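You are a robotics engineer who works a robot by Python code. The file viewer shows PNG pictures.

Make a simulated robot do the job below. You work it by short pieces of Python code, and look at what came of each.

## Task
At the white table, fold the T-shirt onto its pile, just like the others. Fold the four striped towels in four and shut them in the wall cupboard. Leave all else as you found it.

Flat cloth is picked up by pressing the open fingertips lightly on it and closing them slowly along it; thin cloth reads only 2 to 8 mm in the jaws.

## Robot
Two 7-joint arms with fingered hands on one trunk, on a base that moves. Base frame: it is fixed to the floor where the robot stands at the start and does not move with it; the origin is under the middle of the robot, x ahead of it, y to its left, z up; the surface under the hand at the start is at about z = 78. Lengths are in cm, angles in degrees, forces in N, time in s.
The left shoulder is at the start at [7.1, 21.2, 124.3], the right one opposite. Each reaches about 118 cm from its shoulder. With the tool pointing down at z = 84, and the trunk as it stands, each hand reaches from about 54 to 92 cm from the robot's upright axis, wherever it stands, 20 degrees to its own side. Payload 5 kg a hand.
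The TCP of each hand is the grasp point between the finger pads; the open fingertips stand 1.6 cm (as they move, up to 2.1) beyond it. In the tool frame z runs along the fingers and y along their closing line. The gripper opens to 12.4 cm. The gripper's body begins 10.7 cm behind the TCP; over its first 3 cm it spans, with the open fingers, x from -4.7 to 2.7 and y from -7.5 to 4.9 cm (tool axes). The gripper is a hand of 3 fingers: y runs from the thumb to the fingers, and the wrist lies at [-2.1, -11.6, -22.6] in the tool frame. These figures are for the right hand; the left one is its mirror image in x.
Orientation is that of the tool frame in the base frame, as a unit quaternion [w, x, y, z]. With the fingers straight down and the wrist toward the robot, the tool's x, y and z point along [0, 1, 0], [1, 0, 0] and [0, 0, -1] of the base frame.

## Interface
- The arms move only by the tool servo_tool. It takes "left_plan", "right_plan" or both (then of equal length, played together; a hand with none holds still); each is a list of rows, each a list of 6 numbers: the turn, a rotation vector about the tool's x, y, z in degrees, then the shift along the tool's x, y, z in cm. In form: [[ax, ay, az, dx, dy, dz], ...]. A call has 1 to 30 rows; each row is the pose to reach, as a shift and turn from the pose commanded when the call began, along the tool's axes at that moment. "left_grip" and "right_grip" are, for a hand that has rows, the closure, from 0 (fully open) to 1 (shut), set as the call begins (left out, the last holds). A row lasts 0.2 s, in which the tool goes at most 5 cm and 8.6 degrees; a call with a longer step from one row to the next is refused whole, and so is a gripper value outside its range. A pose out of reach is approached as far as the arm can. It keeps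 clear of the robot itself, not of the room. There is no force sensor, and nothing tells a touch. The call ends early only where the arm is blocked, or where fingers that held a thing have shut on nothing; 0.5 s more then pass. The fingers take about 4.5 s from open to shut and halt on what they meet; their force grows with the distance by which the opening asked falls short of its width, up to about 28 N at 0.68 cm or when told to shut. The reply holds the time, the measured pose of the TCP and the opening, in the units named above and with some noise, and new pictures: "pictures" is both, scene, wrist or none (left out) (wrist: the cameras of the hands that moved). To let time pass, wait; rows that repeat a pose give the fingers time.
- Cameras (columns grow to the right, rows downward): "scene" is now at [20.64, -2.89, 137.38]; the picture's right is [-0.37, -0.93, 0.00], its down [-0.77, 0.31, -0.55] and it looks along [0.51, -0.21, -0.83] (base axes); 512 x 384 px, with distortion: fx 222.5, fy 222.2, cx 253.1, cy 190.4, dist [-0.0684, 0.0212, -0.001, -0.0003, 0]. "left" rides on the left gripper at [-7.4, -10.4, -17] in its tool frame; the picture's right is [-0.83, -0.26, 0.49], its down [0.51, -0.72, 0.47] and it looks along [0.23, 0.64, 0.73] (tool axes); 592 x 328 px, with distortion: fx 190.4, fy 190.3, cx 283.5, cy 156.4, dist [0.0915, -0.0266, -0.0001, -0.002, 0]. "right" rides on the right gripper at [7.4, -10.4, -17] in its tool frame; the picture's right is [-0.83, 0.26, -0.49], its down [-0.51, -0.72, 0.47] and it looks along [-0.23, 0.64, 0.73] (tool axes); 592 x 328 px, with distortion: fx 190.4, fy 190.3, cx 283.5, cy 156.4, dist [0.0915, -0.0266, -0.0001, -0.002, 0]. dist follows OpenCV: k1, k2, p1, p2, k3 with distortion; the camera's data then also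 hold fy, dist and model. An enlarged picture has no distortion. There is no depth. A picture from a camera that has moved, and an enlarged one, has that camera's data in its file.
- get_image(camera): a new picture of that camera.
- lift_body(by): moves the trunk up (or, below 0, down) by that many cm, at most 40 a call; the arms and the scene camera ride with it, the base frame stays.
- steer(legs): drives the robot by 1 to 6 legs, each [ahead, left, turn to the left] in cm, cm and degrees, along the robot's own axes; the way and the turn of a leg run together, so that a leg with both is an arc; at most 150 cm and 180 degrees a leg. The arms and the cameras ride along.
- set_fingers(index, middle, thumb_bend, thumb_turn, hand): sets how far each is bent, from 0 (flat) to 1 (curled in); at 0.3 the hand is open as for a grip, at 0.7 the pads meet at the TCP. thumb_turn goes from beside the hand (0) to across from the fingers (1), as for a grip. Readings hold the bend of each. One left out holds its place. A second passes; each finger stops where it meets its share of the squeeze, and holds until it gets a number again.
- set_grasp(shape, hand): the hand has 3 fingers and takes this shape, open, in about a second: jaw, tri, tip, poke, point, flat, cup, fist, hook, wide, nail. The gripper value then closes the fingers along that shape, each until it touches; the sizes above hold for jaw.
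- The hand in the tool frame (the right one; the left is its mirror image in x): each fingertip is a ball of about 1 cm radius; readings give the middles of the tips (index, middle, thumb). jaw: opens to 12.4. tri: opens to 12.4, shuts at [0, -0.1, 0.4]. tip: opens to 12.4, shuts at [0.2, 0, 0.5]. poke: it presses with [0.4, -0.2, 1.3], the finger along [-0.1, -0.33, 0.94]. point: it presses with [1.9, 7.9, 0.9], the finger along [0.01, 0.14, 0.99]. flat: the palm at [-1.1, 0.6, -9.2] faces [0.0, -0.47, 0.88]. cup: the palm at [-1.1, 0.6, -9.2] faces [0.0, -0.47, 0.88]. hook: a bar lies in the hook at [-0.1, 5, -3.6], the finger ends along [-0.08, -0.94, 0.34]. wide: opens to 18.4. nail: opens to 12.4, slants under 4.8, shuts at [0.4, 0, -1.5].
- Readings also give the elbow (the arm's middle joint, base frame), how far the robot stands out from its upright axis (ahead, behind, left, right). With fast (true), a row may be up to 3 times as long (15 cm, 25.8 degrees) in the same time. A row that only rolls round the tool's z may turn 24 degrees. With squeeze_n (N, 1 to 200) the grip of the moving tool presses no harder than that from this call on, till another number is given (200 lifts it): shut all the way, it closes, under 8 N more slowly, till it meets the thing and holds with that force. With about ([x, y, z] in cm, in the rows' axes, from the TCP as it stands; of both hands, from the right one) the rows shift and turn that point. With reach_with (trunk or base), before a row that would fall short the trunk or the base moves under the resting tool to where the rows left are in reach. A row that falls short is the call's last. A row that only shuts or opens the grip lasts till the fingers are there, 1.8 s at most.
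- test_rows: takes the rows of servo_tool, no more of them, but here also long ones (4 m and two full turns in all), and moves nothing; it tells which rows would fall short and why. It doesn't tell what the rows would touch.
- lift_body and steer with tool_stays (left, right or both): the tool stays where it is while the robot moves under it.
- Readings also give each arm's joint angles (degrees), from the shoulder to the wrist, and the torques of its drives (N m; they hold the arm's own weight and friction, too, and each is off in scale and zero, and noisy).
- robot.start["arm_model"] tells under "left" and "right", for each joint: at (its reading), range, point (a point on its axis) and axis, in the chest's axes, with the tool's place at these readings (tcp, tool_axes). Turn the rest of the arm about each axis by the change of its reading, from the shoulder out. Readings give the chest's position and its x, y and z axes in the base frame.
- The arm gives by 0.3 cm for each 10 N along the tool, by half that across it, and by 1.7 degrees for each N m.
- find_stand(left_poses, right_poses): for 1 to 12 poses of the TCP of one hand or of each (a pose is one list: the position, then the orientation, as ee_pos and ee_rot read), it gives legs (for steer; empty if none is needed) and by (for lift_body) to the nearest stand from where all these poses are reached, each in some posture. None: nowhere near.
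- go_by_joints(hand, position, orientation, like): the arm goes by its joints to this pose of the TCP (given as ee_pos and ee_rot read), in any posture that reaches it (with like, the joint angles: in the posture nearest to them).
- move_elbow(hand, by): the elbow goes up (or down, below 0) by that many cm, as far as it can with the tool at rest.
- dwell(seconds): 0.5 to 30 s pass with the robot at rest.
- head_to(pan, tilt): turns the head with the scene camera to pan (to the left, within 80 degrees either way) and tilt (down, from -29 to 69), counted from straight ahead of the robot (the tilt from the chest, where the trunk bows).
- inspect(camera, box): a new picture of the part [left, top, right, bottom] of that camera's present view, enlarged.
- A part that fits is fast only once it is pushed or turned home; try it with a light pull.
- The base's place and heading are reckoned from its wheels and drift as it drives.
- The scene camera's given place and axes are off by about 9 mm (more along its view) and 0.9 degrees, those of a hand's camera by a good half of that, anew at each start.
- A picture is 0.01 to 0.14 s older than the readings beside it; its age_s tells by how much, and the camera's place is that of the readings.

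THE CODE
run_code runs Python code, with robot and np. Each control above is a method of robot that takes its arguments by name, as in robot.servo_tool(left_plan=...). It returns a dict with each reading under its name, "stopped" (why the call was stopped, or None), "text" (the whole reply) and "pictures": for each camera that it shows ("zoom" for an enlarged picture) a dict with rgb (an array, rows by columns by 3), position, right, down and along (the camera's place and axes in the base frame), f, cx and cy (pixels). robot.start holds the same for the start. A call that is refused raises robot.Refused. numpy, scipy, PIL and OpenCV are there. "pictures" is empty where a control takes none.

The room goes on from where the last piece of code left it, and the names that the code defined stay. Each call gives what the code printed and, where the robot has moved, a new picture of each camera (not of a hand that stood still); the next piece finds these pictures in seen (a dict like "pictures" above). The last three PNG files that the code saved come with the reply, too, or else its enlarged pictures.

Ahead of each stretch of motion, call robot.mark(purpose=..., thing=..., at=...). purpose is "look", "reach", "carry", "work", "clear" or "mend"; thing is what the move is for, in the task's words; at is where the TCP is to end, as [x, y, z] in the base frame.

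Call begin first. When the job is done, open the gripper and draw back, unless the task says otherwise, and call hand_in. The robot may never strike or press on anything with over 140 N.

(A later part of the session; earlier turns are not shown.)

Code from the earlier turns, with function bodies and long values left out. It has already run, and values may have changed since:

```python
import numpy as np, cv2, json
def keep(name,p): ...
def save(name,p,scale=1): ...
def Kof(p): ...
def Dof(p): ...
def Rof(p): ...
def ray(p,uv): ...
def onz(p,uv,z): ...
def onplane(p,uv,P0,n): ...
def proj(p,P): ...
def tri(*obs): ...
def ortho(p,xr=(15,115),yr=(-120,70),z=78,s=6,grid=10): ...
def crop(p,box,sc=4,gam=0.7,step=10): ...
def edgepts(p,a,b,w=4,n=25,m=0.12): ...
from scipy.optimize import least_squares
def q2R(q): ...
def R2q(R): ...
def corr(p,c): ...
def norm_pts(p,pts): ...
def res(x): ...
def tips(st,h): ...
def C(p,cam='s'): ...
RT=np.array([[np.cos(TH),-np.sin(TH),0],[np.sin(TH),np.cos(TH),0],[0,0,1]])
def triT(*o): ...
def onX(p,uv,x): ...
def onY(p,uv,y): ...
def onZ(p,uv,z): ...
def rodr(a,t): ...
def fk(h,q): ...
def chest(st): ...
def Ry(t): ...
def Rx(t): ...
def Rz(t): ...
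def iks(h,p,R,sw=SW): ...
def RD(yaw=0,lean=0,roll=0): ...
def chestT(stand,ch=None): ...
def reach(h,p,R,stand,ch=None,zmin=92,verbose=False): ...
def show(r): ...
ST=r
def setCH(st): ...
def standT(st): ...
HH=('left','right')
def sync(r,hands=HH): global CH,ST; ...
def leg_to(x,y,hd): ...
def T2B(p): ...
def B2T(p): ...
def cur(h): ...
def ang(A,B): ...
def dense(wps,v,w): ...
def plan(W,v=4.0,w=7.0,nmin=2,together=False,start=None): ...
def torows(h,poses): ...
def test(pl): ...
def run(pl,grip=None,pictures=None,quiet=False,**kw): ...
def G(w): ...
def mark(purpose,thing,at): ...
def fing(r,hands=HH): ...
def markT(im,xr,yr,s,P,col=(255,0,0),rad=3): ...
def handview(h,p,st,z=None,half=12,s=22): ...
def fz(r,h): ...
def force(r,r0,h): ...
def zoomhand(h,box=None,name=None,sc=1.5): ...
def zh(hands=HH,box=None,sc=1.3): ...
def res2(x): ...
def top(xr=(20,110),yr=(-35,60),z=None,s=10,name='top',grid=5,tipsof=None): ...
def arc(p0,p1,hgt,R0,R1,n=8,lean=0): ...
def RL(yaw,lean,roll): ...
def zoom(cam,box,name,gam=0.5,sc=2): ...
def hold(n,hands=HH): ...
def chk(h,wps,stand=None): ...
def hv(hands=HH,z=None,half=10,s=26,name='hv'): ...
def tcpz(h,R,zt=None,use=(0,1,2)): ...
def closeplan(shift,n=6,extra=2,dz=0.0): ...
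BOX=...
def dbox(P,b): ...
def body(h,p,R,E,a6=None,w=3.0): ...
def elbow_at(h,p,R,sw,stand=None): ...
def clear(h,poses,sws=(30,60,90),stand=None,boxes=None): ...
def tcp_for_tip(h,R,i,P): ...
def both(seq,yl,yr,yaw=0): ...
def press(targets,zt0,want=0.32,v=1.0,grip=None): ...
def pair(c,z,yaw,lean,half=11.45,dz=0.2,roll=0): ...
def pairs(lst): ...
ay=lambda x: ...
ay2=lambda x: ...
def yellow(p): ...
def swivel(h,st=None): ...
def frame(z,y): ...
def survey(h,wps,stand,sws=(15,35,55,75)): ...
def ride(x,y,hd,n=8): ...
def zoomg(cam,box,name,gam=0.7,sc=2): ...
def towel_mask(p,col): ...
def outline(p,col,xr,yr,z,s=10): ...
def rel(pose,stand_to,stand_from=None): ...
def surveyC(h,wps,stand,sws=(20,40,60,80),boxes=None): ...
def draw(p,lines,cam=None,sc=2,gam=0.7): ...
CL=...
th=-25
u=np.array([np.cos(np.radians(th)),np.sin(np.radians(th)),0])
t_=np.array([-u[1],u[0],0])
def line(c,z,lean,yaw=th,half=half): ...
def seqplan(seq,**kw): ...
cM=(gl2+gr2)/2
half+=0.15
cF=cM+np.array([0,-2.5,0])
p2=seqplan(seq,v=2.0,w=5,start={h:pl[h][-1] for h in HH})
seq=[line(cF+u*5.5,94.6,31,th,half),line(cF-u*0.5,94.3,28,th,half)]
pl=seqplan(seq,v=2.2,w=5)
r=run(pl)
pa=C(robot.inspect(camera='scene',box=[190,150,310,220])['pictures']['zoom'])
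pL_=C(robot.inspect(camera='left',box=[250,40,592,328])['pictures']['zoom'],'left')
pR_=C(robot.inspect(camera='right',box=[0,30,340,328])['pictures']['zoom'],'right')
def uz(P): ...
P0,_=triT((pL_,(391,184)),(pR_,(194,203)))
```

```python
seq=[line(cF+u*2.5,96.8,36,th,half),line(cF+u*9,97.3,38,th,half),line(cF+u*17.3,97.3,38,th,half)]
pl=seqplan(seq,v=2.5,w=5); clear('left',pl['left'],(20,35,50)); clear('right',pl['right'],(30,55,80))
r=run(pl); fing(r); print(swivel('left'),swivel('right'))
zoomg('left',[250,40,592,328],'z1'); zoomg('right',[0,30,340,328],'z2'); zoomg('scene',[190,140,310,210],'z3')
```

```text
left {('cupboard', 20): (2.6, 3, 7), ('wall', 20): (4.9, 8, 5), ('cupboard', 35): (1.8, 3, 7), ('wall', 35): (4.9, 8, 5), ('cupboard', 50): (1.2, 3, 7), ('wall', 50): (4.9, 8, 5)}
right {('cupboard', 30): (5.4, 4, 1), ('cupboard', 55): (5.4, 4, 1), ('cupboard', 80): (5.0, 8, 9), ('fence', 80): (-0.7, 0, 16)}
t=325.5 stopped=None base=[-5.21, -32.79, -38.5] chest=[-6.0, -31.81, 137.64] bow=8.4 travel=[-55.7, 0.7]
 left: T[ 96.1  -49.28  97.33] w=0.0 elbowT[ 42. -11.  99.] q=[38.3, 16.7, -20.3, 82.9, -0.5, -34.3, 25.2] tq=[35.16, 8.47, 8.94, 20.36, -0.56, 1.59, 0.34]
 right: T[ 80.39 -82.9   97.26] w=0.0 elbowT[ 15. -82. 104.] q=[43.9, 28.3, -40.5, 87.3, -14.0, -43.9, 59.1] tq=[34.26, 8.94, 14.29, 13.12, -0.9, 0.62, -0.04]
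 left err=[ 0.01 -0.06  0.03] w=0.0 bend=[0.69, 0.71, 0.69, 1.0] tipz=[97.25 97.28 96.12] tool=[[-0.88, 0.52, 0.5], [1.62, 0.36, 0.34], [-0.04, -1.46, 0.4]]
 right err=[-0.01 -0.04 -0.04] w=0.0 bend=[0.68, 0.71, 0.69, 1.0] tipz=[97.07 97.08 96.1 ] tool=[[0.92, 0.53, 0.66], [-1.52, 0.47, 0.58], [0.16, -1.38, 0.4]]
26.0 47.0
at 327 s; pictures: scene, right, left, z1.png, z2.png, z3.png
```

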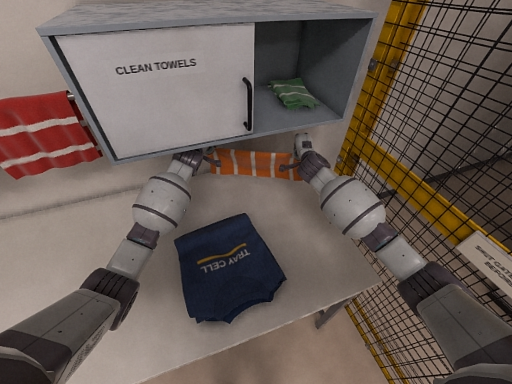

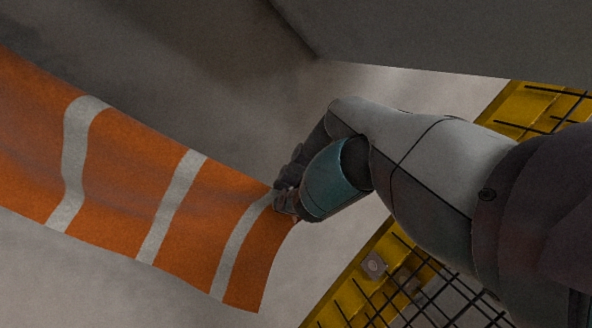

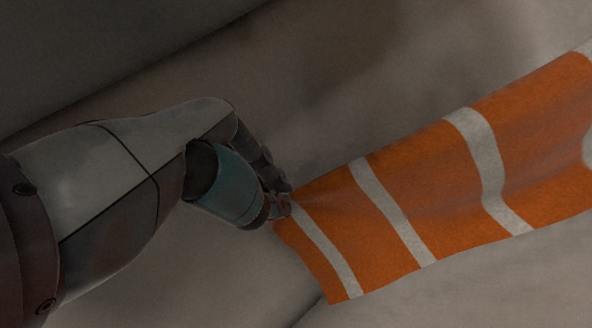

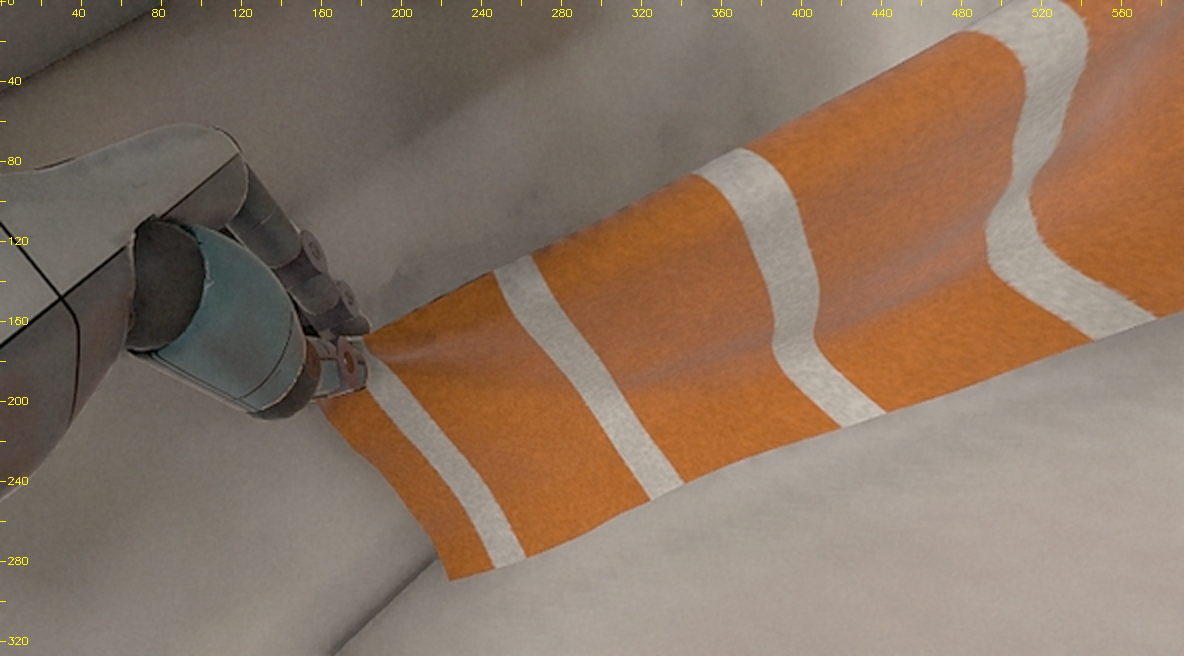

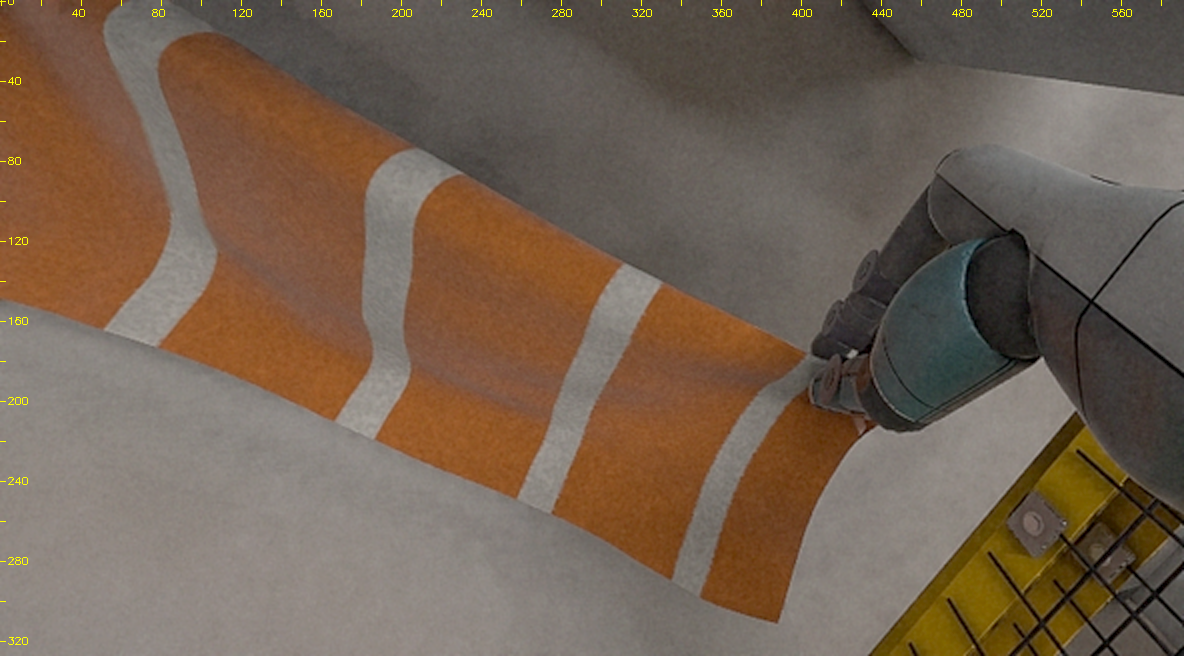

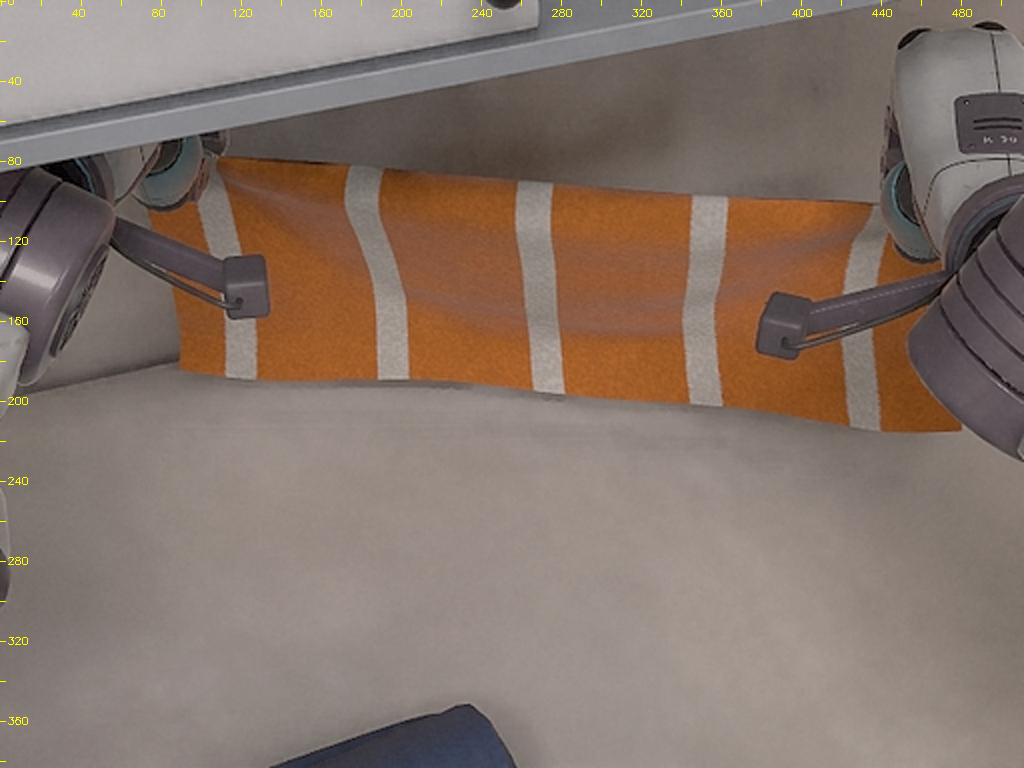

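```python
pa=C(robot.inspect(camera='scene',box=[190,140,310,210])['pictures']['zoom'])
pL_=C(robot.inspect(camera='left',box=[250,40,592,328])['pictures']['zoom'],'left')
pR_=C(robot.inspect(camera='right',box=[0,30,340,328])['pictures']['zoom'],'right')
for nm,o in [('near L corner',((pa,(90,185)),(pL_,(225,290)))),('near R corner',((pa,(481,215)),(pR_,(389,311)))),('near mid edge',((pa,(274,197)),(pL_,(432,210)),(pR_,(177,215)))),('s2',((pa,(197,190)),(pL_,(333,246)),(pR_,(66,169)))),('s4',((pa,(354,203)),(pL_,(561,164)),(pR_,(267,253))))]:
    P,e=triT(*o); print(nm,P,uz(P),e)
P0,_=triT((pL_,(432,210)),(pR_,(177,215)))
print('L'); 
for uv in [(362,82),(380,100),(392,125),(398,150),(396,168),(399,180),(414,196),(432,210)]: print(uz(B2T(onplane(pL_,uv,T2B(P0),RT@t_))))
print('R')
for uv in [(215,80),(195,98),(192,125),(191,155),(195,178),(193,192),(177,215)]: print(uz(B2T(onplane(pR_,uv,T2B(P0),RT@t_))))
save('z1',pL_['rgb'])
```

```text
near L corner [ 96.8 -46.7  81.8] u=16.9 t=21.1 z=81.8 [0.0, 0.0]
near R corner [ 76.5 -85.9  83.2] u=15.0 t=-23.0 z=83.2 [0.25, 0.25]
near mid edge [ 88.8 -66.4  81.3] u=18.0 t=-0.1 z=81.3 [0.38, 0.3, 0.6]
s2 [ 92.7 -58.3  81.4] u=18.1 t=8.9 z=81.4 [0.3, 0.38, 0.66]
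s4 [ 84.5 -74.4  81.6] u=17.4 t=-9.2 z=81.6 [0.3, 0.2, 0.48]
L
u=19.2 t=-0.2 z=94.9
u=18.1 t=-0.2 z=93.2
u=17.9 t=-0.2 z=90.7
u=18.6 t=-0.2 z=87.7
u=19.9 t=-0.2 z=84.8
u=20.3 t=-0.2 z=83.0
u=19.2 t=-0.2 z=81.7
u=17.6 t=-0.2 z=81.2
R
u=16.1 t=-0.2 z=96.8
u=15.0 t=-0.2 z=95.3
u=15.7 t=-0.2 z=92.9
u=16.9 t=-0.2 z=89.5
u=18.6 t=-0.2 z=86.1
u=19.3 t=-0.2 z=83.9
u=18.4 t=-0.2 z=81.6
at 327 s; pictures: z1.png
```

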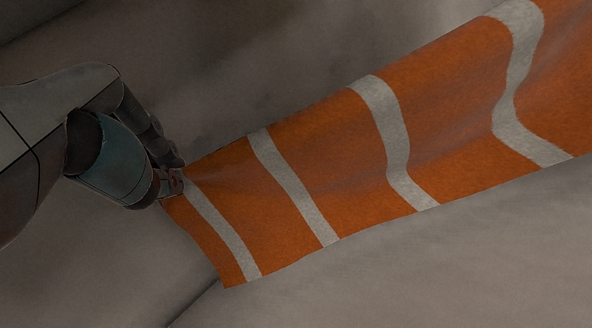

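```python
SE=(1,-33,-58)
seqE=[line((50,-88),96.5,42,-90,half),line((50,-94.5),96,42,-90,half),line((50,-94.5),88,32,-90,half),line((50,-82),84.5,30,-90,half),line((50,-69),81.5,30,-90,half)]
for stand in [SE,(0,-35,-62)]:
    print(stand); survey('left',[s['left'] for s in seqE],stand,(15,40,65)); survey('right',[s['right'] for s in seqE],stand,(25,55,85))
    survey('right',[((49,-75.5,80),RD(0,1.5))],stand,(25,55,85))
    pre={h:rel(seqE[0][h],stand) for h in HH}; print({h:pre[h][0] for h in HH})
    survey('left',[pre['left']],standT(ST),(15,40,65)); survey('right',[pre['right']],standT(ST),(25,55,85))
```

```text
(1, -33, -58)
   l [ 69. -88.  96.]  | 15: m35 E[ 40. -34.  95.] pil2 | 40: m51 E[ 48. -27.  99.] cup4 | 65: m60 E[ 57. -22. 107.] cup2
   l [ 69. -94.  96.]  | 15: m35 E[ 42. -38.  98.] pil4 | 40: m50 E[ 50. -32. 101.] cup4 | 65: m57 E[ 57. -29. 109.] cup2
   l [ 69. -94.  88.]  | 15: m35 E[ 42. -39.  98.] fen4 | 40: m48 E[ 49. -34. 102.] fen4 | 65: m59 E[ 56. -31. 108.] fen4
   l [ 69. -82.  84.]  | 15: m33 E[ 37. -32.  94.] pil-0 | 40: m49 E[ 45. -25.  97.] pil3 | 65: m63 E[ 54. -20. 104.] pil6
   l [ 69. -69.  82.]  | 15: m29 E[ 31. -28.  91.] pil-3 | 40: m44 E[ 38. -18.  93.] pil0 | 65: m55 E[ 47. -11. 100.] pil1
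   r [ 31. -88.  96.]  | 25: m12 E[-14. -71.  97.] fen12 | 55: m-3 E[-10. -84. 110.] fen10 | 85: m-7 E[ -2. -89. 125.] fen5
   r [ 31. -94.  96.]  | 25: m21 E[-14. -70.  97.] fen5 | 55: m6 E[-13. -83. 109.] fen5 | 85: m1 E[ -6. -90. 124.] fen4
   r [ 31. -94.  88.]  | 25: m23 E[-15. -69.  96.] fen4 | 55: m12 E[-14. -82. 107.] fen4 | 85: m10 E[ -7. -89. 121.] fen4
   r [ 31. -82.  84.]  | 25: m9 E[-14. -71.  97.] pil5 | 55: m-0 E[ -8. -82. 109.] pil5 | 85: m2 E[  2. -86. 122.] pil6
   r [ 31. -69.  82.]  | 25: m-7 E[ -8. -71.  98.] pil0 | 55: m-12 E[  2. -79. 110.] pil0 | 85: m-3 E[ 14. -79. 123.] pil0
   r [ 49. -76.  80.]  | 25: m33 E[ -7. -71.  98.] pil12 | 55: m41 E[ -7. -82. 109.] fen12 | 85: m38 E[ -2. -88. 121.] fen6
{'left': array([ 91.43, -37.39,  96.5 ]), 'right': array([ 61.48, -59.31,  96.5 ])}
   l [ 91. -37.  96.]  | 15: m35 E[ 36. -11.  95.] rai-1 | 40: m51 E[39.  0. 99.] rai-1 | 65: m60 E[ 43.   9. 107.] rai-1
   r [ 61. -59.  96.]  | 25: m12 E[ 15. -72.  97.] pil8 | 55: m-3 E[ 25. -80. 110.] pil10 | 85: m-7 E[ 35. -80. 125.] pil10
(0, -35, -62)
   l [ 69. -88.  96.]  | 15: m35 E[ 38. -37.  95.] pil1 | 40: m51 E[ 46. -28.  98.] cup4 | 65: m57 E[ 55. -23. 105.] cup3
   l [ 69. -94.  96.]  | 15: m36 E[ 40. -40.  97.] pil3 | 40: m51 E[ 48. -33. 100.] cup4 | 65: m62 E[ 56. -29. 107.] cup3
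   l [ 69. -94.  88.]  | 15: m36 E[ 40. -41.  97.] pil3 | 40: m50 E[ 48. -35. 100.] fen4 | 65: m63 E[ 55. -31. 106.] fen4
   l [ 69. -82.  84.]  | 15: m33 E[ 35. -35.  93.] pil-1 | 40: m48 E[ 43. -26.  96.] pil2 | 65: m61 E[ 52. -21. 102.] pil6
   l [ 69. -69.  82.]  | 15: m28 E[ 30. -32.  91.] pil-3 | 40: m42 E[ 36. -20.  93.] pil-0 | 65: m54 E[ 44. -12.  99.] pil1
   r [ 31. -88.  96.]  | 25: m10 E[-14. -72.  98.] fen12 | 55: m-5 E[-10. -84. 111.] fen9 | 85: m-7 E[ -1. -89. 126.] fen5
   r [ 31. -94.  96.]  | 25: m19 E[-14. -72.  97.] fen5 | 55: m5 E[-13. -84. 110.] fen5 | 85: m0 E[ -5. -90. 125.] fen4
   r [ 31. -94.  88.]  | 25: m21 E[-15. -71.  97.] fen4 | 55: m11 E[-13. -83. 108.] fen4 | 85: m10 E[ -6. -89. 122.] fen4
   r [ 31. -82.  84.]  | 25: m7 E[-14. -72.  97.] pil5 | 55: m-1 E[ -7. -83. 109.] pil5 | 85: m2 E[  3. -86. 123.] pil6
   r [ 31. -69.  82.]  | 25: m-7 E[ -8. -71.  98.] pil0 | 55: m-12 E[  2. -79. 110.] pil0 | 85: m-2 E[ 13. -79. 123.] pil0
   r [ 49. -76.  80.]  | 25: m30 E[ -7. -72.  99.] pil12 | 55: m36 E[ -7. -83. 109.] fen11 | 85: m33 E[ -1. -88. 122.] fen6
{'left': array([ 91.  , -29.14,  96.5 ]), 'right': array([ 62.66, -53.09,  96.5 ])}
   l [ 91. -29.  96.]  | 15: m35 E[ 34. -10.  95.] rai0 | 40: m51 E[35.  2. 98.] rai0 | 65: m57 E[ 39.  12. 105.] rai0
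   r [ 63. -53.  96.]  | 25: m10 E[ 18. -70.  98.] pil8 | 55: m-5 E[ 29. -77. 111.] pil10 | 85: m-7 E[ 38. -75. 126.] pil10
at 327 s; pictures: none, as the robot has not moved
```

```python
seqE=[line((50.5,-88),96.5,42,-90,half),line((50.5,-94.5),88,30,-90,half),line((50.5,-72.5),81.5,26,-90,half)]
res_=[]
for x in (-10,-6,-2,2):
  for y in (-30,-24,-18):
    for hd in (-50,-58,-66,-74):
        m=[]
        for h,sw in (('left',[45]),('right',[40])):
            for s in seqE:
                e=elbow_at(h,*s[h],sw,(x,y,hd)); m.append(-99 if e is None else e[1][0])
        res_.append((min(m),x,y,hd,np.round(m)))
for v in sorted(res_,key=lambda v:-v[0])[:14]: print(v)
```

```text
(np.float64(19.57087161771011), -6, -18, -74, array([57., 33., 53., 25., 22., 20.]))
(np.float64(18.531588805548793), -2, -18, -74, array([56., 44., 52., 27., 27., 19.]))
(np.float64(17.997899010908895), 2, -18, -74, array([56., 52., 50., 27., 32., 18.]))
(np.float64(15.713633060900378), -2, -18, -66, array([53., 32., 52., 25., 34., 16.]))
(np.float64(15.298296005229929), 2, -18, -66, array([53., 43., 51., 25., 37., 15.]))
(np.float64(14.763193899964747), -10, -24, -74, array([59., 39., 54., 21., 19., 15.]))
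(np.float64(13.038463397808542), -6, -24, -74, array([57., 49., 52., 20., 24., 13.]))
(np.float64(12.940812639567653), 2, -18, -58, array([48., 30., 50., 24., 35., 13.]))
(np.float64(11.785674577457641), -2, -24, -74, array([56., 55., 49., 20., 29., 12.]))
(np.float64(11.691273464390832), -10, -24, -66, array([55., 25., 54., 18., 27., 12.]))
(np.float64(10.982327691823585), 2, -24, -74, array([55., 54., 48., 20., 32., 11.]))
(np.float64(10.044577846463554), -6, -24, -66, array([55., 40., 53., 18., 30., 10.]))
(np.float64(8.84323199631072), -2, -24, -66, array([55., 50., 51., 17., 30.,  9.]))
(np.float64(8.71728896744672), -10, -30, -74, array([58., 52., 52., 14., 20.,  9.]))
at 327 s; pictures: none, as the robot has not moved
```

```python
SE=(0,-19,-62)
post=line((51,-82),103,58,-74,half)
pre={h:rel(post[h],SE) for h in HH}; print({h:pre[h][0] for h in HH})
survey('left',[pre['left']],standT(ST),(15,40,65)); survey('right',[pre['right']],standT(ST),(25,55,85))
print('at new stand')
seqE=[post,line((50.5,-94.5),96,42,-90,half),line((50.5,-94.5),88,30,-90,half),line((50.5,-83),84.5,28,-90,half),line((50.5,-72.5),81.5,26,-90,half)]
survey('left',[s['left'] for s in seqE],SE,(15,40,65)); survey('right',[s['right'] for s in seqE],SE,(25,55,85))
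for s in seqE: print(elbow_at('right',*s['right'],[40],SE)[2].round(0))
```

```text
{'left': array([ 94.37, -32.69, 103.  ]), 'right': array([ 73.73, -63.52, 103.  ])}
   l [ 94. -33. 103.]  | 15: m33 E[ 32. -11.  93.] rai2 | 40: m51 E[35.  1. 97.] rai2 | 65: m53 E[ 40.  11. 105.] rai2
   r [ 74. -64. 103.]  | 25: m41 E[ 13. -72.  96.] cup3 | 55: m32 E[ 20. -83. 108.] cup3 | 85: m18 E[ 29. -85. 123.] cup3
at new stand
   l [ 69. -77. 103.]  | 15: m33 E[ 36. -20.  93.] pil1 | 40: m51 E[ 46. -12.  97.] cup2 | 65: m53 E[ 55.  -9. 105.] cup2
   l [ 69. -94.  96.]  | 15: m36 E[ 45. -35. 106.] cup4 | 40: m45 E[ 50. -32. 108.] cup3 | 65: m32 E[ 55. -30. 113.] cup0
   l [ 69. -94.  88.]  | 15: m35 E[ 45. -38. 109.] fen4 | 40: m35 E[ 49. -36. 110.] fen4 | 65: m35 E[ 52. -35. 114.] cup2
   l [ 69. -83.  84.]  | 15: m36 E[ 42. -29. 100.] pil5 | 40: m48 E[ 49. -24. 102.] pil6 | 65: m58 E[ 55. -22. 108.] cup6
   l [ 69. -72.  82.]  | 15: m35 E[ 38. -23.  95.] pil2 | 40: m49 E[ 46. -16.  98.] pil3 | 65: m62 E[ 54. -12. 104.] pil3
   r [ 33. -87. 103.]  | 25: m41 E[-18. -54.  96.] pil13 | 55: m32 E[-20. -67. 108.] pil13 | 85: m18 E[-15. -75. 123.] pil13
   r [ 32. -94.  96.]  | 25: m35 E[-12. -57.  98.] fen5 | 55: m26 E[-14. -68. 109.] fen5 | 85: m20 E[-11. -74. 122.] fen5
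   r [ 32. -94.  88.]  | 25: m34 E[-11. -57.  98.] fen4 | 55: m31 E[-14. -67. 108.] fen4 | 85: m29 E[-11. -74. 120.] fen4
   r [ 32. -83.  84.]  | 25: m28 E[-14. -55.  97.] pil6 | 55: m20 E[-13. -67. 107.] pil6 | 85: m19 E[ -7. -73. 120.] pil6
   r [ 32. -72.  82.]  | 25: m18 E[-14. -55.  97.] pil3 | 55: m10 E[-11. -67. 108.] pil3 | 85: m12 E[ -2. -72. 121.] pil3
[[ 43.  24. -62. 103. -51. -74.  83.]]
[[ 48.  18. -59.  88. -36. -84.  83.]]
[[ 48.  17. -58.  82. -25. -80.  83.]]
[[ 47.  18. -70.  91. -23. -92.  91.]]
[[  49.   17.  -82.   96.  -19. -102.  100.]]
at 327 s; pictures: none, as the robot has not moved
```

```python
mark('mend','orange striped towel',(32,-72.5,81.5))
post=line((51,-81),98,44,-72,half); pre={h:rel(post[h],SE) for h in HH}
pl=seqplan([pre],v=3.5,w=5); clear('left',pl['left'],(20,35,50)); clear('right',pl['right'],(30,55,80))
print('every row' in test(pl)['text'])
r=run(pl); fing(r); print(swivel('left'),swivel('right'))
lg=ride(*SE); print(lg)
```

```text
left {('cupboard', 20): (3.0, 0, 7), ('railtowels', 20): (2.5, 6, 4), ('wall', 20): (5.1, 0, 5), ('cupboard', 35): (2.2, 0, 7), ('railtowels', 35): (2.5, 6, 4), ('wall', 35): (5.1, 0, 5), ('cupboard', 50): (1.5, 0, 7), ('railtowels', 50): (1.9, 5, 7), ('wall', 50): (5.1, 0, 5)}
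right {('cupboard', 30): (5.4, 0, 1), ('cupboard', 55): (5.4, 0, 1), ('cupboard', 80): (5.4, 0, 1), ('fence', 80): (2.8, 0, 16)}
7 rows; every row is in reach
left fingertips at the last pose, as now bent (base frame): [[80.0, -58.2, 98.0], [81.7, -56.4, 97.9], [79.7, -56.5, 96.7]]
right fingertips at the last pose, as now bent (base frame): [[53.6, -81.6, 97.9], [51.7, -83.1, 97.9], [52.0, -81.0, 96.7]]
True
t=328.7 stopped=None base=[-5.21, -32.8, -38.5] chest=[-5.96, -31.87, 137.63] bow=8.4 travel=[-55.7, 0.7]
 left: T[ 93.18 -31.7   98.  ] w=0.0 elbowT[ 38.   9. 103.] q=[27.0, 40.0, -20.0, 93.3, 19.3, -18.3, 24.3] tq=[26.57, 23.71, 14.95, 17.65, -0.21, 1.7, 0.25]
 right: T[ 73.65 -63.25  98.  ] w=0.0 elbowT[ 13. -71.  96.] q=[32.4, 16.1, -44.8, 103.0, -41.1, -64.5, 65.1] tq=[27.25, -2.34, 9.66, 15.03, -1.38, 0.46, -0.09]
 left err=[-0.   -0.13  0.  ] w=0.0 bend=[0.69, 0.71, 0.69, 1.0] tipz=[97.94 98.   96.79] tool=[[-0.9, 0.51, 0.58], [1.62, 0.36, 0.34], [0.04, -1.42, 0.31]]
 right err=[ 0.03 -0.14  0.  ] w=0.0 bend=[0.68, 0.71, 0.69, 1.0] tipz=[97.89 97.91 96.75] tool=[[0.92, 0.53, 0.66], [-1.52, 0.47, 0.58], [0.16, -1.38, 0.4]]
58.0 23.0
left ends at [ 69. -75.  98.]
right ends at [ 33. -87.  98.]
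{('left', 'cupboard'): (4.3, np.float64(0.38)), ('left', 'railtowels'): (2.6, np.float64(0.12)), ('right', 'cupboard'): (6.3, np.float64(0.12)), ('right', 'pile'): (7.7, np.float64(0.12))}
[-12.855248963293073, 7.54806784817676, -40.2]
at 329 s; pictures: scene, right, left
```

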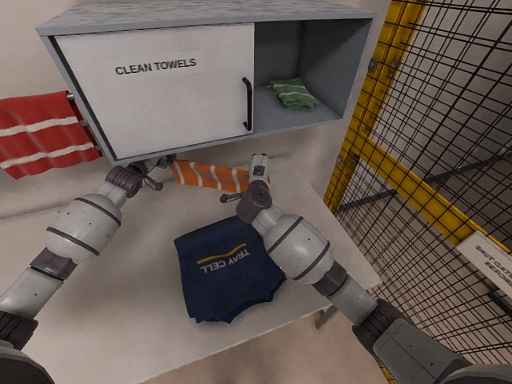

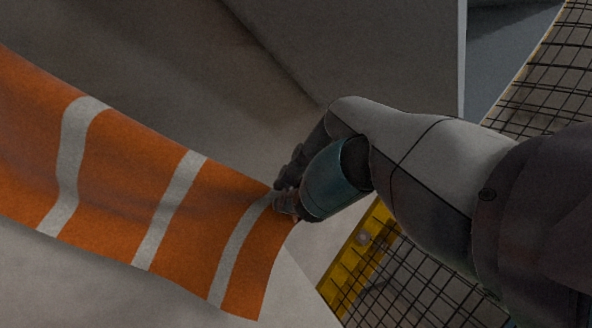

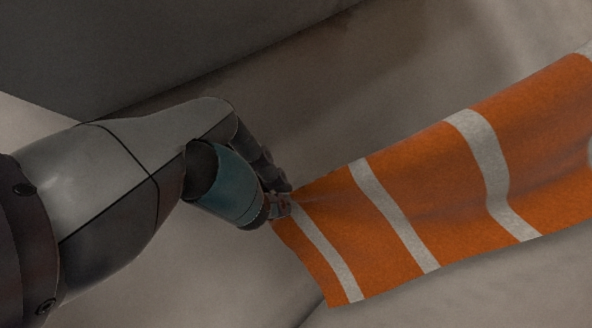

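```python
r=robot.steer(legs=[lg]); sync(r); show(r); print(standT(ST),swivel('left'),swivel('right')); fing(r)
S9=top(xr=(20,90),yr=(-105,-45),s=14)
```

```text
t=333.1 stopped=None base=[-5.9, -17.93, -79.2] chest=[-5.7, -16.83, 137.63] bow=8.4 travel=[-55.7, 0.7]
 left: T[ 67.54 -76.16  97.96] w=0.0 elbowT[ 52. -10. 103.] q=[27.0, 40.0, -19.9, 93.3, 19.3, -18.4, 24.3] tq=[27.12, 23.25, 14.55, 16.65, -0.28, 1.71, 0.25]
 right: T[ 32.13 -87.16  97.97] w=0.0 elbowT[-18. -53.  96.] q=[32.5, 16.1, -44.8, 102.9, -41.1, -64.5, 65.1] tq=[26.85, -2.13, 9.64, 15.45, -1.62, 0.18, -0.04]
(np.float64(-0.4987785986820232), np.float64(-18.869184399689797), np.float64(-62.5)) 58.0 23.0
 left err=[0. 0. 0.] w=0.0 bend=[0.68, 0.72, 0.7, 1.0] tipz=[97.9  97.81 96.71] tool=[[-0.9, 0.51, 0.58], [1.65, 0.22, 0.42], [-0.13, -1.33, 0.46]]
 right err=[0. 0. 0.] w=0.0 bend=[0.69, 0.71, 0.69, 1.0] tipz=[97.86 98.01 96.72] tool=[[0.92, 0.53, 0.66], [-1.47, 0.5, 0.43], [-0.1, -1.38, 0.41]]
at 333 s; pictures: scene, right, left, top.png
```

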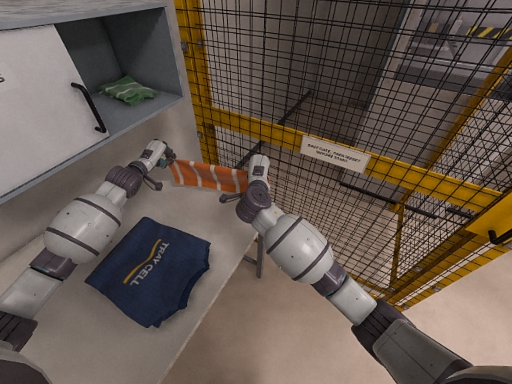

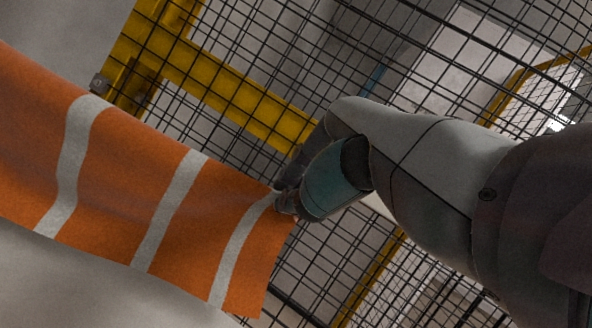

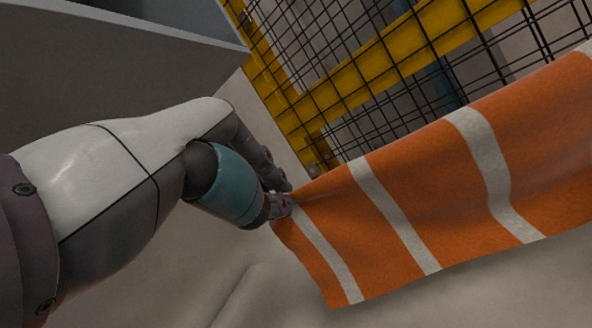

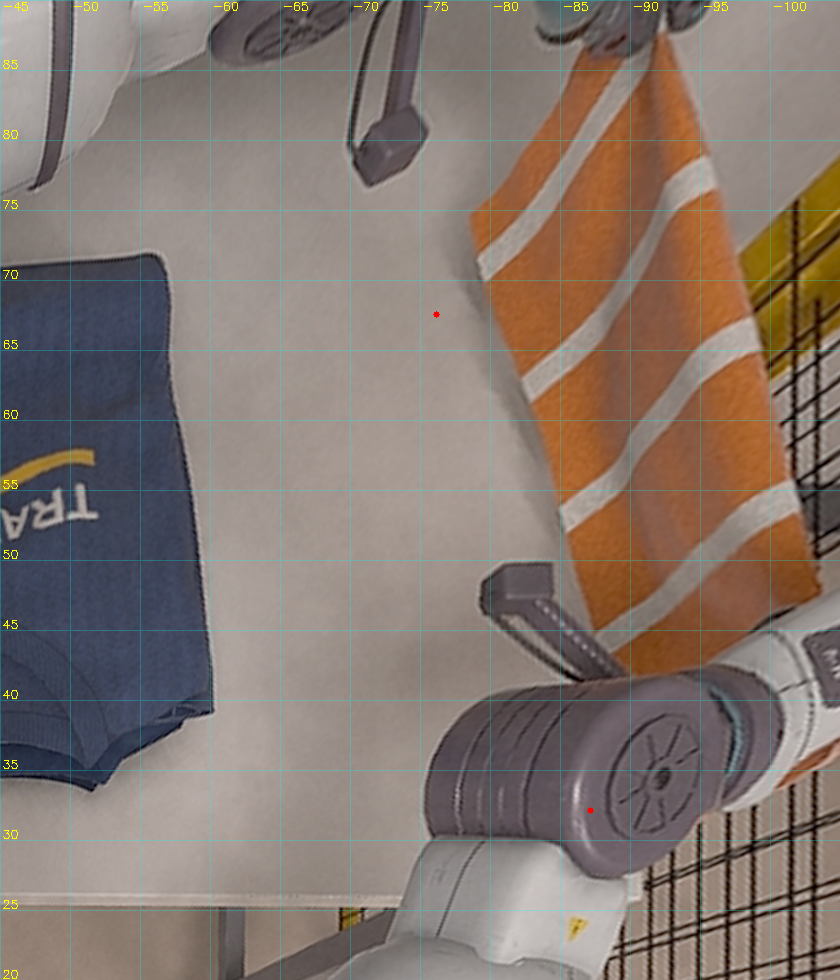

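```python
half=18.55
seq=[line((50,-88.5),94,42,-83,half),line((49.7,-94),90.5,38,-89,half),line((49.7,-94.8),87.5,33,-90,half)]
pl=seqplan(seq,v=2.8,w=5); clear('left',pl['left'],(30,45,60,75)); clear('right',pl['right'],(20,45,80))
print('every row' in test(pl)['text'])
```

```text
left {('cupboard', 30): (5.8, 0, 1), ('fence', 30): (3.7, 8, 5), ('pile', 30): (4.4, 1, 16), ('cupboard', 45): (5.3, 7, 12), ('fence', 45): (3.7, 8, 5), ('cupboard', 60): (4.1, 6, 12), ('fence', 60): (3.7, 8, 5), ('cupboard', 75): (2.3, 5, 12), ('fence', 75): (3.7, 8, 5)}
right {('fence', 20): (3.7, 8, 5), ('fence', 45): (3.7, 8, 5), ('fence', 80): (3.7, 8, 5)}
9 rows; every row is in reach
left fingertips at the last pose, as now bent (base frame): [[37.0, -110.8, 87.3], [39.5, -111.2, 87.3], [38.3, -109.4, 86.4]]
right fingertips at the last pose, as now bent (base frame): [[3.2, -100.7, 87.3], [0.9, -99.9, 87.3], [2.7, -98.8, 86.4]]
True
at 336 s; pictures: scene
```

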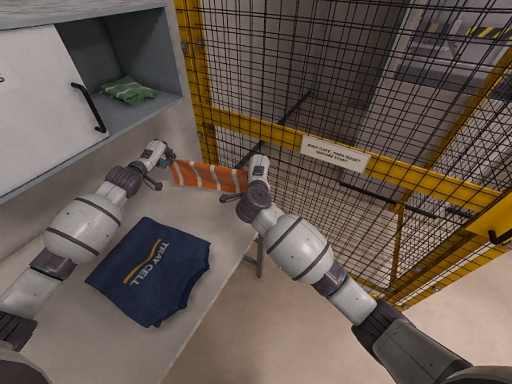

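```python
r=run(pl); fing(r); print(swivel('left'),swivel('right'))
```

```text
!! PROBLEM: t: 340.3
left_ee_pos: [38.69, -108.28, 90.69]
left_ee_rot: [0.33, 0.935, -0.123, -0.044]
left_width: 0.0
left_shape: jaw
left_bend: [0.69, 0.72, 0.7, 1.0]
left_fingertips: [[-0.9, 0.51, 0.58], [1.65, 0.22, 0.42], [-0.13, -1.33, 0.46]]
left_joint angles: [73.3, 35.9, -91.1, 50.4, 42.7, 14.1, 38.2]
left_joint torques: [42.29, 10.68, 14.65, 5.1, 0.27, 1.2, 0.25]
left_elbow: [47.0, -46.5, 120.0]
right_ee_pos: [2.89, -98.75, 90.93]
right_ee_rot: [0.325, 0.937, -0.123, -0.041]
right_width: 0.0
right_shape: jaw
right_bend: [0.69, 0.71, 0.69, 1.0]
right_fingertips: [[0.88, 0.52, 0.48], [-1.54, 0.49, 0.51], [-0.1, -1.38, 0.41]]
right_joint angles: [35.3, 8.5, -40.8, 85.9, -45.9, -70.0, 72.2]
right_joint torques: [30.75, -4.55, 7.88, 14.87, -1.7, 0.25, 0.03]
right_elbow: [-26.41, -47.0, 96.1]
left joints allow a turn about the tool's z of: [40.0, -10.0]
right joints allow a turn about the tool's z of: [130.0, -280.0]
trunk travel left (down, up): [-55.6, 0.7]
robot x, y, heading: [-5.89, -17.89, -79.2]
stands out: [101.0, 26.0, 55.0, 35.0]
chest position: [-5.72, -16.67, 137.67]
chest axes: [[0.1817, -0.9726, -0.1452], [0.983, 0.1836, -0.0003], [0.0269, -0.1426, 0.9894]]
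head pan, tilt: [-0.1, 46.0]
stopped in row 9 (left hand): the arm was blocked; the commanded pose is now the measured one
Traceback (most recent call last):
  File "code123", line 2, in <module>
    r=run(pl); fing(r); print(swivel('left'),swivel('right'))
  File "code16", line 49, in run
    if bad: print('!! PROBLEM:',r['text']); raise RuntimeError('move fell short')
                                            ^^^^^^^^^^^^^^^^^^^^^^^^^^^^^^^^^^^^^
RuntimeError: move fell short
at 340 s; pictures: scene, right, left
```

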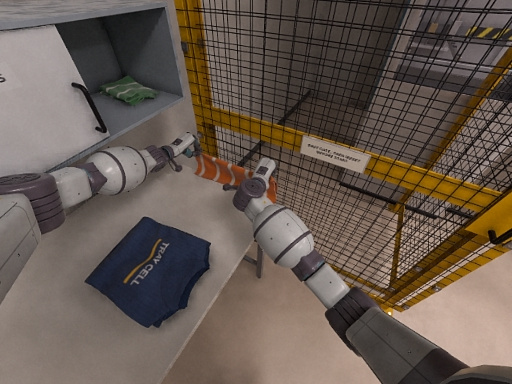

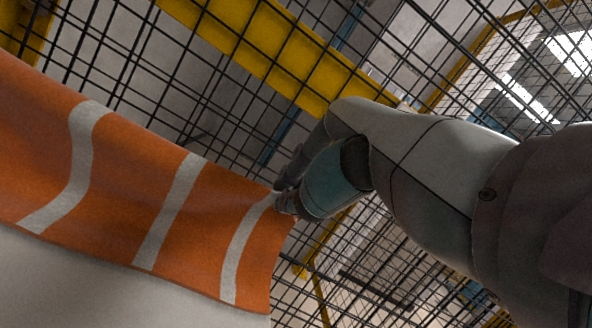

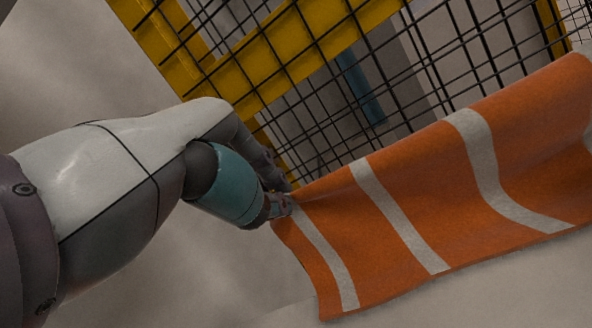

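```python
show(ST); print(swivel('left'),swivel('right'))
p,R=cur('left'); sws=np.arange(20,125,10); e=elbow_at('left',p,R,sws)
for sw,E,m,q in zip(sws,*e):
    P,rad=body('left',p,R,E); print(sw,E.round(0),q.round(0),{n_:round(float((dbox(P,b)-rad).min()),1) for n_,b in BOX.items() if n_ in('cupboard','pile')})
pa=robot.inspect(camera='scene',box=[0,0,220,230])['pictures']['zoom']; save('a',draw(pa,CL))
```

```text
t=340.3 stopped=stopped in row 9 (left hand): the arm was blocked; the commanded pose is now the measured one base=[-5.89, -17.89, -79.2] chest=[-5.72, -16.67, 137.67] bow=8.3 travel=[-55.6, 0.7]
 left: T[ 68.17 -92.6   90.69] w=0.0 elbowT[ 58. -31. 120.] q=[73.3, 35.9, -91.1, 50.4, 42.7, 14.1, 38.2] tq=[42.29, 10.68, 14.65, 5.1, 0.27, 1.2, 0.25]
 right: T[ 31.14 -93.75  90.93] w=0.0 elbowT[-12. -53.  96.] q=[35.3, 8.5, -40.8, 85.9, -45.9, -70.0, 72.2] tq=[30.75, -4.55, 7.88, 14.87, -1.7, 0.25, 0.03]
102.0 18.0
20 [ 44. -33. 104.] [ 48.  14.  -3.  50.  77. -35. -68.] {'cupboard': 7.9, 'pile': 7.9}
30 [ 47. -32. 105.] [ 49.  18. -13.  50.  85. -31. -67.] {'cupboard': 7.4, 'pile': 8.3}
40 [ 49. -31. 106.] [ 50.  22. -22.  50.  94. -26. -67.] {'cupboard': 6.5, 'pile': 8.8}
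50 [ 51. -30. 108.] [ 52.  26. -32.  50. 105. -22. -68.] {'cupboard': 5.6, 'pile': 9.4}
60 [ 53. -29. 110.] [ 55.  29. -42.  50. 118. -18. -73.] {'cupboard': 4.5, 'pile': 10.2}
70 [ 55. -29. 112.] [ 58.  32. -53.  50. 136. -14. -83.] {'cupboard': 3.4, 'pile': 10.7}
80 [ 56. -29. 114.] [ 63.  34. -65.  50. 161. -12. -99.] {'cupboard': 2.3, 'pile': 10.7}
90 [ 57. -30. 117.] [  67.   35.  -77.   50. -169.  -12. -121.] {'cupboard': 0.9, 'pile': 10.9}
100 [ 58. -31. 119.] [  72.   36.  -89.   50. -142.  -14. -139.] {'cupboard': -0.5, 'pile': 11.2}
110 [ 59. -32. 122.] [  77.   36. -101.   50. -122.  -17. -150.] {'cupboard': -1.7, 'pile': 11.5}
120 [ 59. -33. 124.] [  82.   34. -113.   50. -108.  -21. -156.] {'cupboard': -2.6, 'pile': 11.7}
at 343 s; pictures: a.png
```

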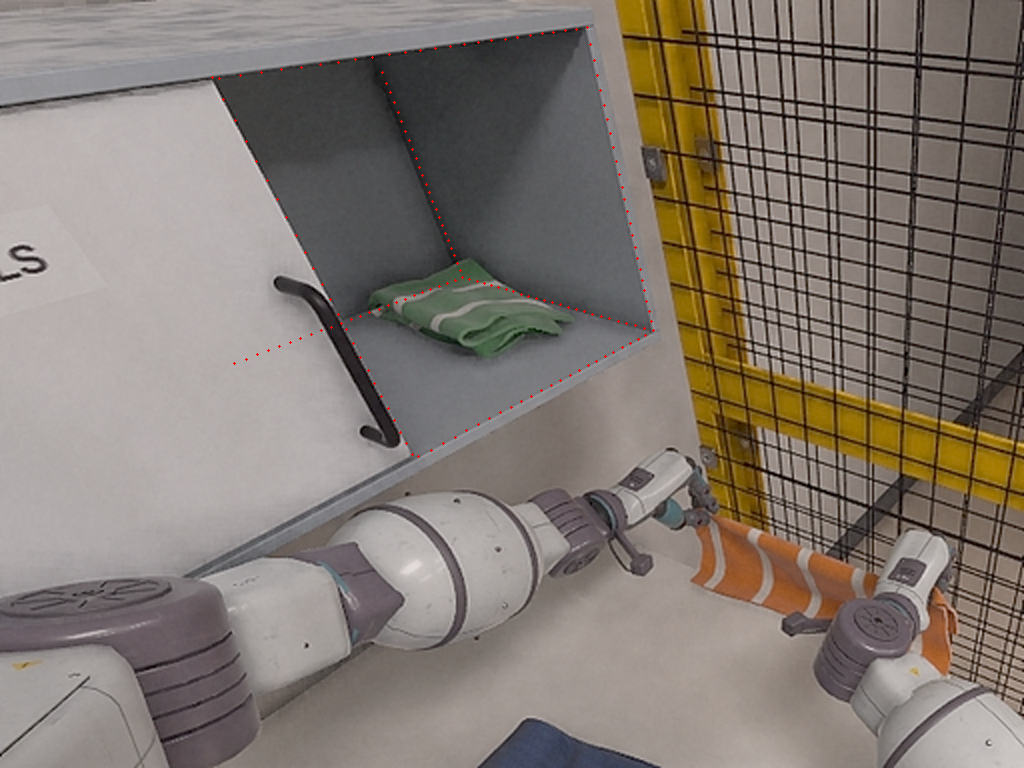

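```python
def wq(h,p,R,sw,ref5=None):
    E,m,q=elbow_at(h,np.array(p,float),R,[sw]); q=q[0].copy()
    return q,E[0]
p0,R0=cur('left'); print(p0, [ (a,round(float(np.degrees(ang(R0,RD(a,l)))/57.3),1)) for a,l in [(-88,39),(-87,40),(-86,40)]])
for sw in (55,65,75,85):
    for P in ((68.2,-92.6,90.7),(68.2,-94.3,87.5)):
        s=least_squares(lambda x:(lambda q:[q[5]*np.cos(np.radians(q[4])),q[5]*np.sin(np.radians(q[4]))])(wq('left',P,RD(x[0],x[1]),sw)[0]),[-78,38])
        print(sw,P,'singular at yaw,lean',s.x.round(1))
z=R0[:,2]; y=R0[:,1]; print('now yaw',np.degrees(np.arctan2(y[1],y[0])),'lean',np.degrees(np.arccos(-z[2])))
for sw in (60,75):
  for yw,l in [(-88,39),(-84,38),(-80,34),(-77,30),(-75,24),(-80,24),(-88,24)]:
    q,E=wq('left',(68.2,-94.3,87.5),RD(yw,l),sw); print(sw,yw,l,q.round(0),E.round(0))
```

```text
[ 68.17 -92.6   90.69] [(-88, 0.3), (-87, 1.7), (-86, 2.6)]
code125:3: UserWarning: Gimbal lock detected. Setting third angle to zero since it is not possible to uniquely determine all angles.
  E,m,q=elbow_at(h,np.array(p,float),R,[sw]); q=q[0].copy()
55 (68.2, -92.6, 90.7) singular at yaw,lean [-75.5  46. ]
55 (68.2, -94.3, 87.5) singular at yaw,lean [-74.3  42.6]
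65 (68.2, -92.6, 90.7) singular at yaw,lean [-77.9  43.1]
65 (68.2, -94.3, 87.5) singular at yaw,lean [-76.4  39.9]
75 (68.2, -92.6, 90.7) singular at yaw,lean [-80.   39.8]
75 (68.2, -94.3, 87.5) singular at yaw,lean [-78.2  37. ]
85 (68.2, -92.6, 90.7) singular at yaw,lean [-81.5  36.2]
85 (68.2, -94.3, 87.5) singular at yaw,lean [-79.4  33.8]
now yaw -88.25996584208647 lean 38.888414525713614
60 -88 39 [ 57.  25. -45.  40. 134. -19. -90.] [ 51. -33. 110.]
60 -84 38 [ 56.  26. -45.  45. 124. -13. -79.] [ 51. -32. 110.]
60 -80 34 [ 56.  26. -46.  48.  84. -11. -36.] [ 52. -32. 110.]
60 -77 30 [ 57.  26. -48.  50.  56. -14.  -7.] [ 52. -32. 110.]
60 -75 24 [ 60.  26. -49.  49.  48. -21.   3.] [ 52. -33. 112.]
60 -80 24 [ 60.  26. -48.  46.  66. -21. -18.] [ 52. -34. 112.]
60 -88 24 [ 63.  24. -48.  40.  91. -26. -47.] [ 52. -35. 113.]
75 -88 39 [  62.   28.  -61.   40.  162.  -17. -105.] [ 53. -33. 113.]
75 -84 38 [  61.   29.  -62.   45.  161.   -9. -103.] [ 54. -32. 113.]
75 -80 34 [ 62.  30. -63.  48.  98.  -4. -37.] [ 54. -32. 113.]
75 -77 30 [ 63.  30. -64.  50.  51.  -9.  13.] [ 54. -32. 114.]
75 -75 24 [ 65.  29. -65.  49.  49. -16.  16.] [ 54. -33. 115.]
75 -80 24 [ 66.  29. -65.  46.  74. -16. -11.] [ 54. -34. 115.]
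75 -88 24 [ 67.  27. -64.  40. 107. -21. -49.] [ 54. -35. 116.]
at 343 s; pictures: none, as the robot has not moved
```

```python
def lstat():
    p=B2T(ST['left_ee_pos']); R=RT.T@q2R(ST['left_ee_rot']); P,rad=body('left',p,R,B2T(ST['left_elbow']))
    print('L sw',swivel('left'),'q',ST['left_joint angles'],{n_:round(float((dbox(P,b)-rad).min()),1) for n_,b in BOX.items() if n_ in('cupboard','pile','fence')})
pl=plan({'left':[((67.8,-92.8,90.3),RD(-81,48))]},v=2,w=5); r=run(pl,quiet=True); lstat()
r=robot.move_elbow(hand='left',by=-5); sync(r,[]); lstat(); print(r['stopped'])
```

```text
L sw 75.0 q [56.5, 32.8, -59.1, 53.8, 45.6, 10.9, 12.9] {'cupboard': 6.1, 'fence': 7.6, 'pile': 7.7}
L sw 55.0 q [49.2, 27.2, -37.5, 54.0, -27.0, 9.2, 68.7] {'cupboard': 9.3, 'fence': 7.6, 'pile': 6.3}
None
at 346 s; pictures: scene, left
```

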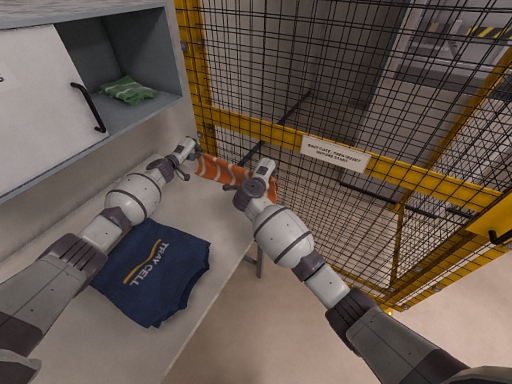

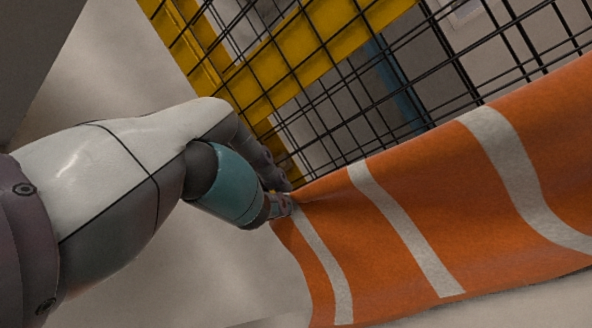

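```python
pl=plan({'left':[((68.0,-93.6,89.5),RD(-74.5,43.5)),((68.2,-94.3,88.5),RD(-67,37.5))],'right':[((31.2,-94.3,89.7),RD(-88,38)),((31.2,-94.8,88.5),RD(-88,36))]},v=2,w=4.5,together=True)
r=run(pl,quiet=True); lstat()
if ST['left_joint angles'][5]<0 and swivel('left')<75:
    pl=plan({'left':[((68.2,-94.5,87.5),RD(-70,28))],'right':[((31.2,-95,87.5),RD(-88,31))]},v=2,w=4.5,together=True)
    r=run(pl,quiet=True); lstat()
fing(r)
```

```text
L sw 65.0 q [56.1, 28.6, -54.0, 56.4, -16.1, -15.5, 72.5] {'cupboard': 8.0, 'fence': 4.9, 'pile': 9.1}
L sw 86.0 q [69.0, 31.2, -78.1, 52.6, 12.5, -15.0, 64.8] {'cupboard': 3.0, 'fence': 3.5, 'pile': 13.3}
 left err=[-0.09 -0.   -0.11] w=0.0 bend=[0.69, 0.72, 0.7, 1.0] tipz=[87.23 87.12 86.36] tool=[[-0.86, 0.51, 0.45], [1.65, 0.22, 0.42], [-0.13, -1.33, 0.46]]
 right err=[-0.08 -0.07 -0.12] w=0.0 bend=[0.69, 0.71, 0.69, 1.0] tipz=[87.13 87.21 86.32] tool=[[0.88, 0.41, 0.54], [-1.54, 0.47, 0.49], [-0.1, -1.38, 0.41]]
at 350 s; pictures: scene, right, left
```

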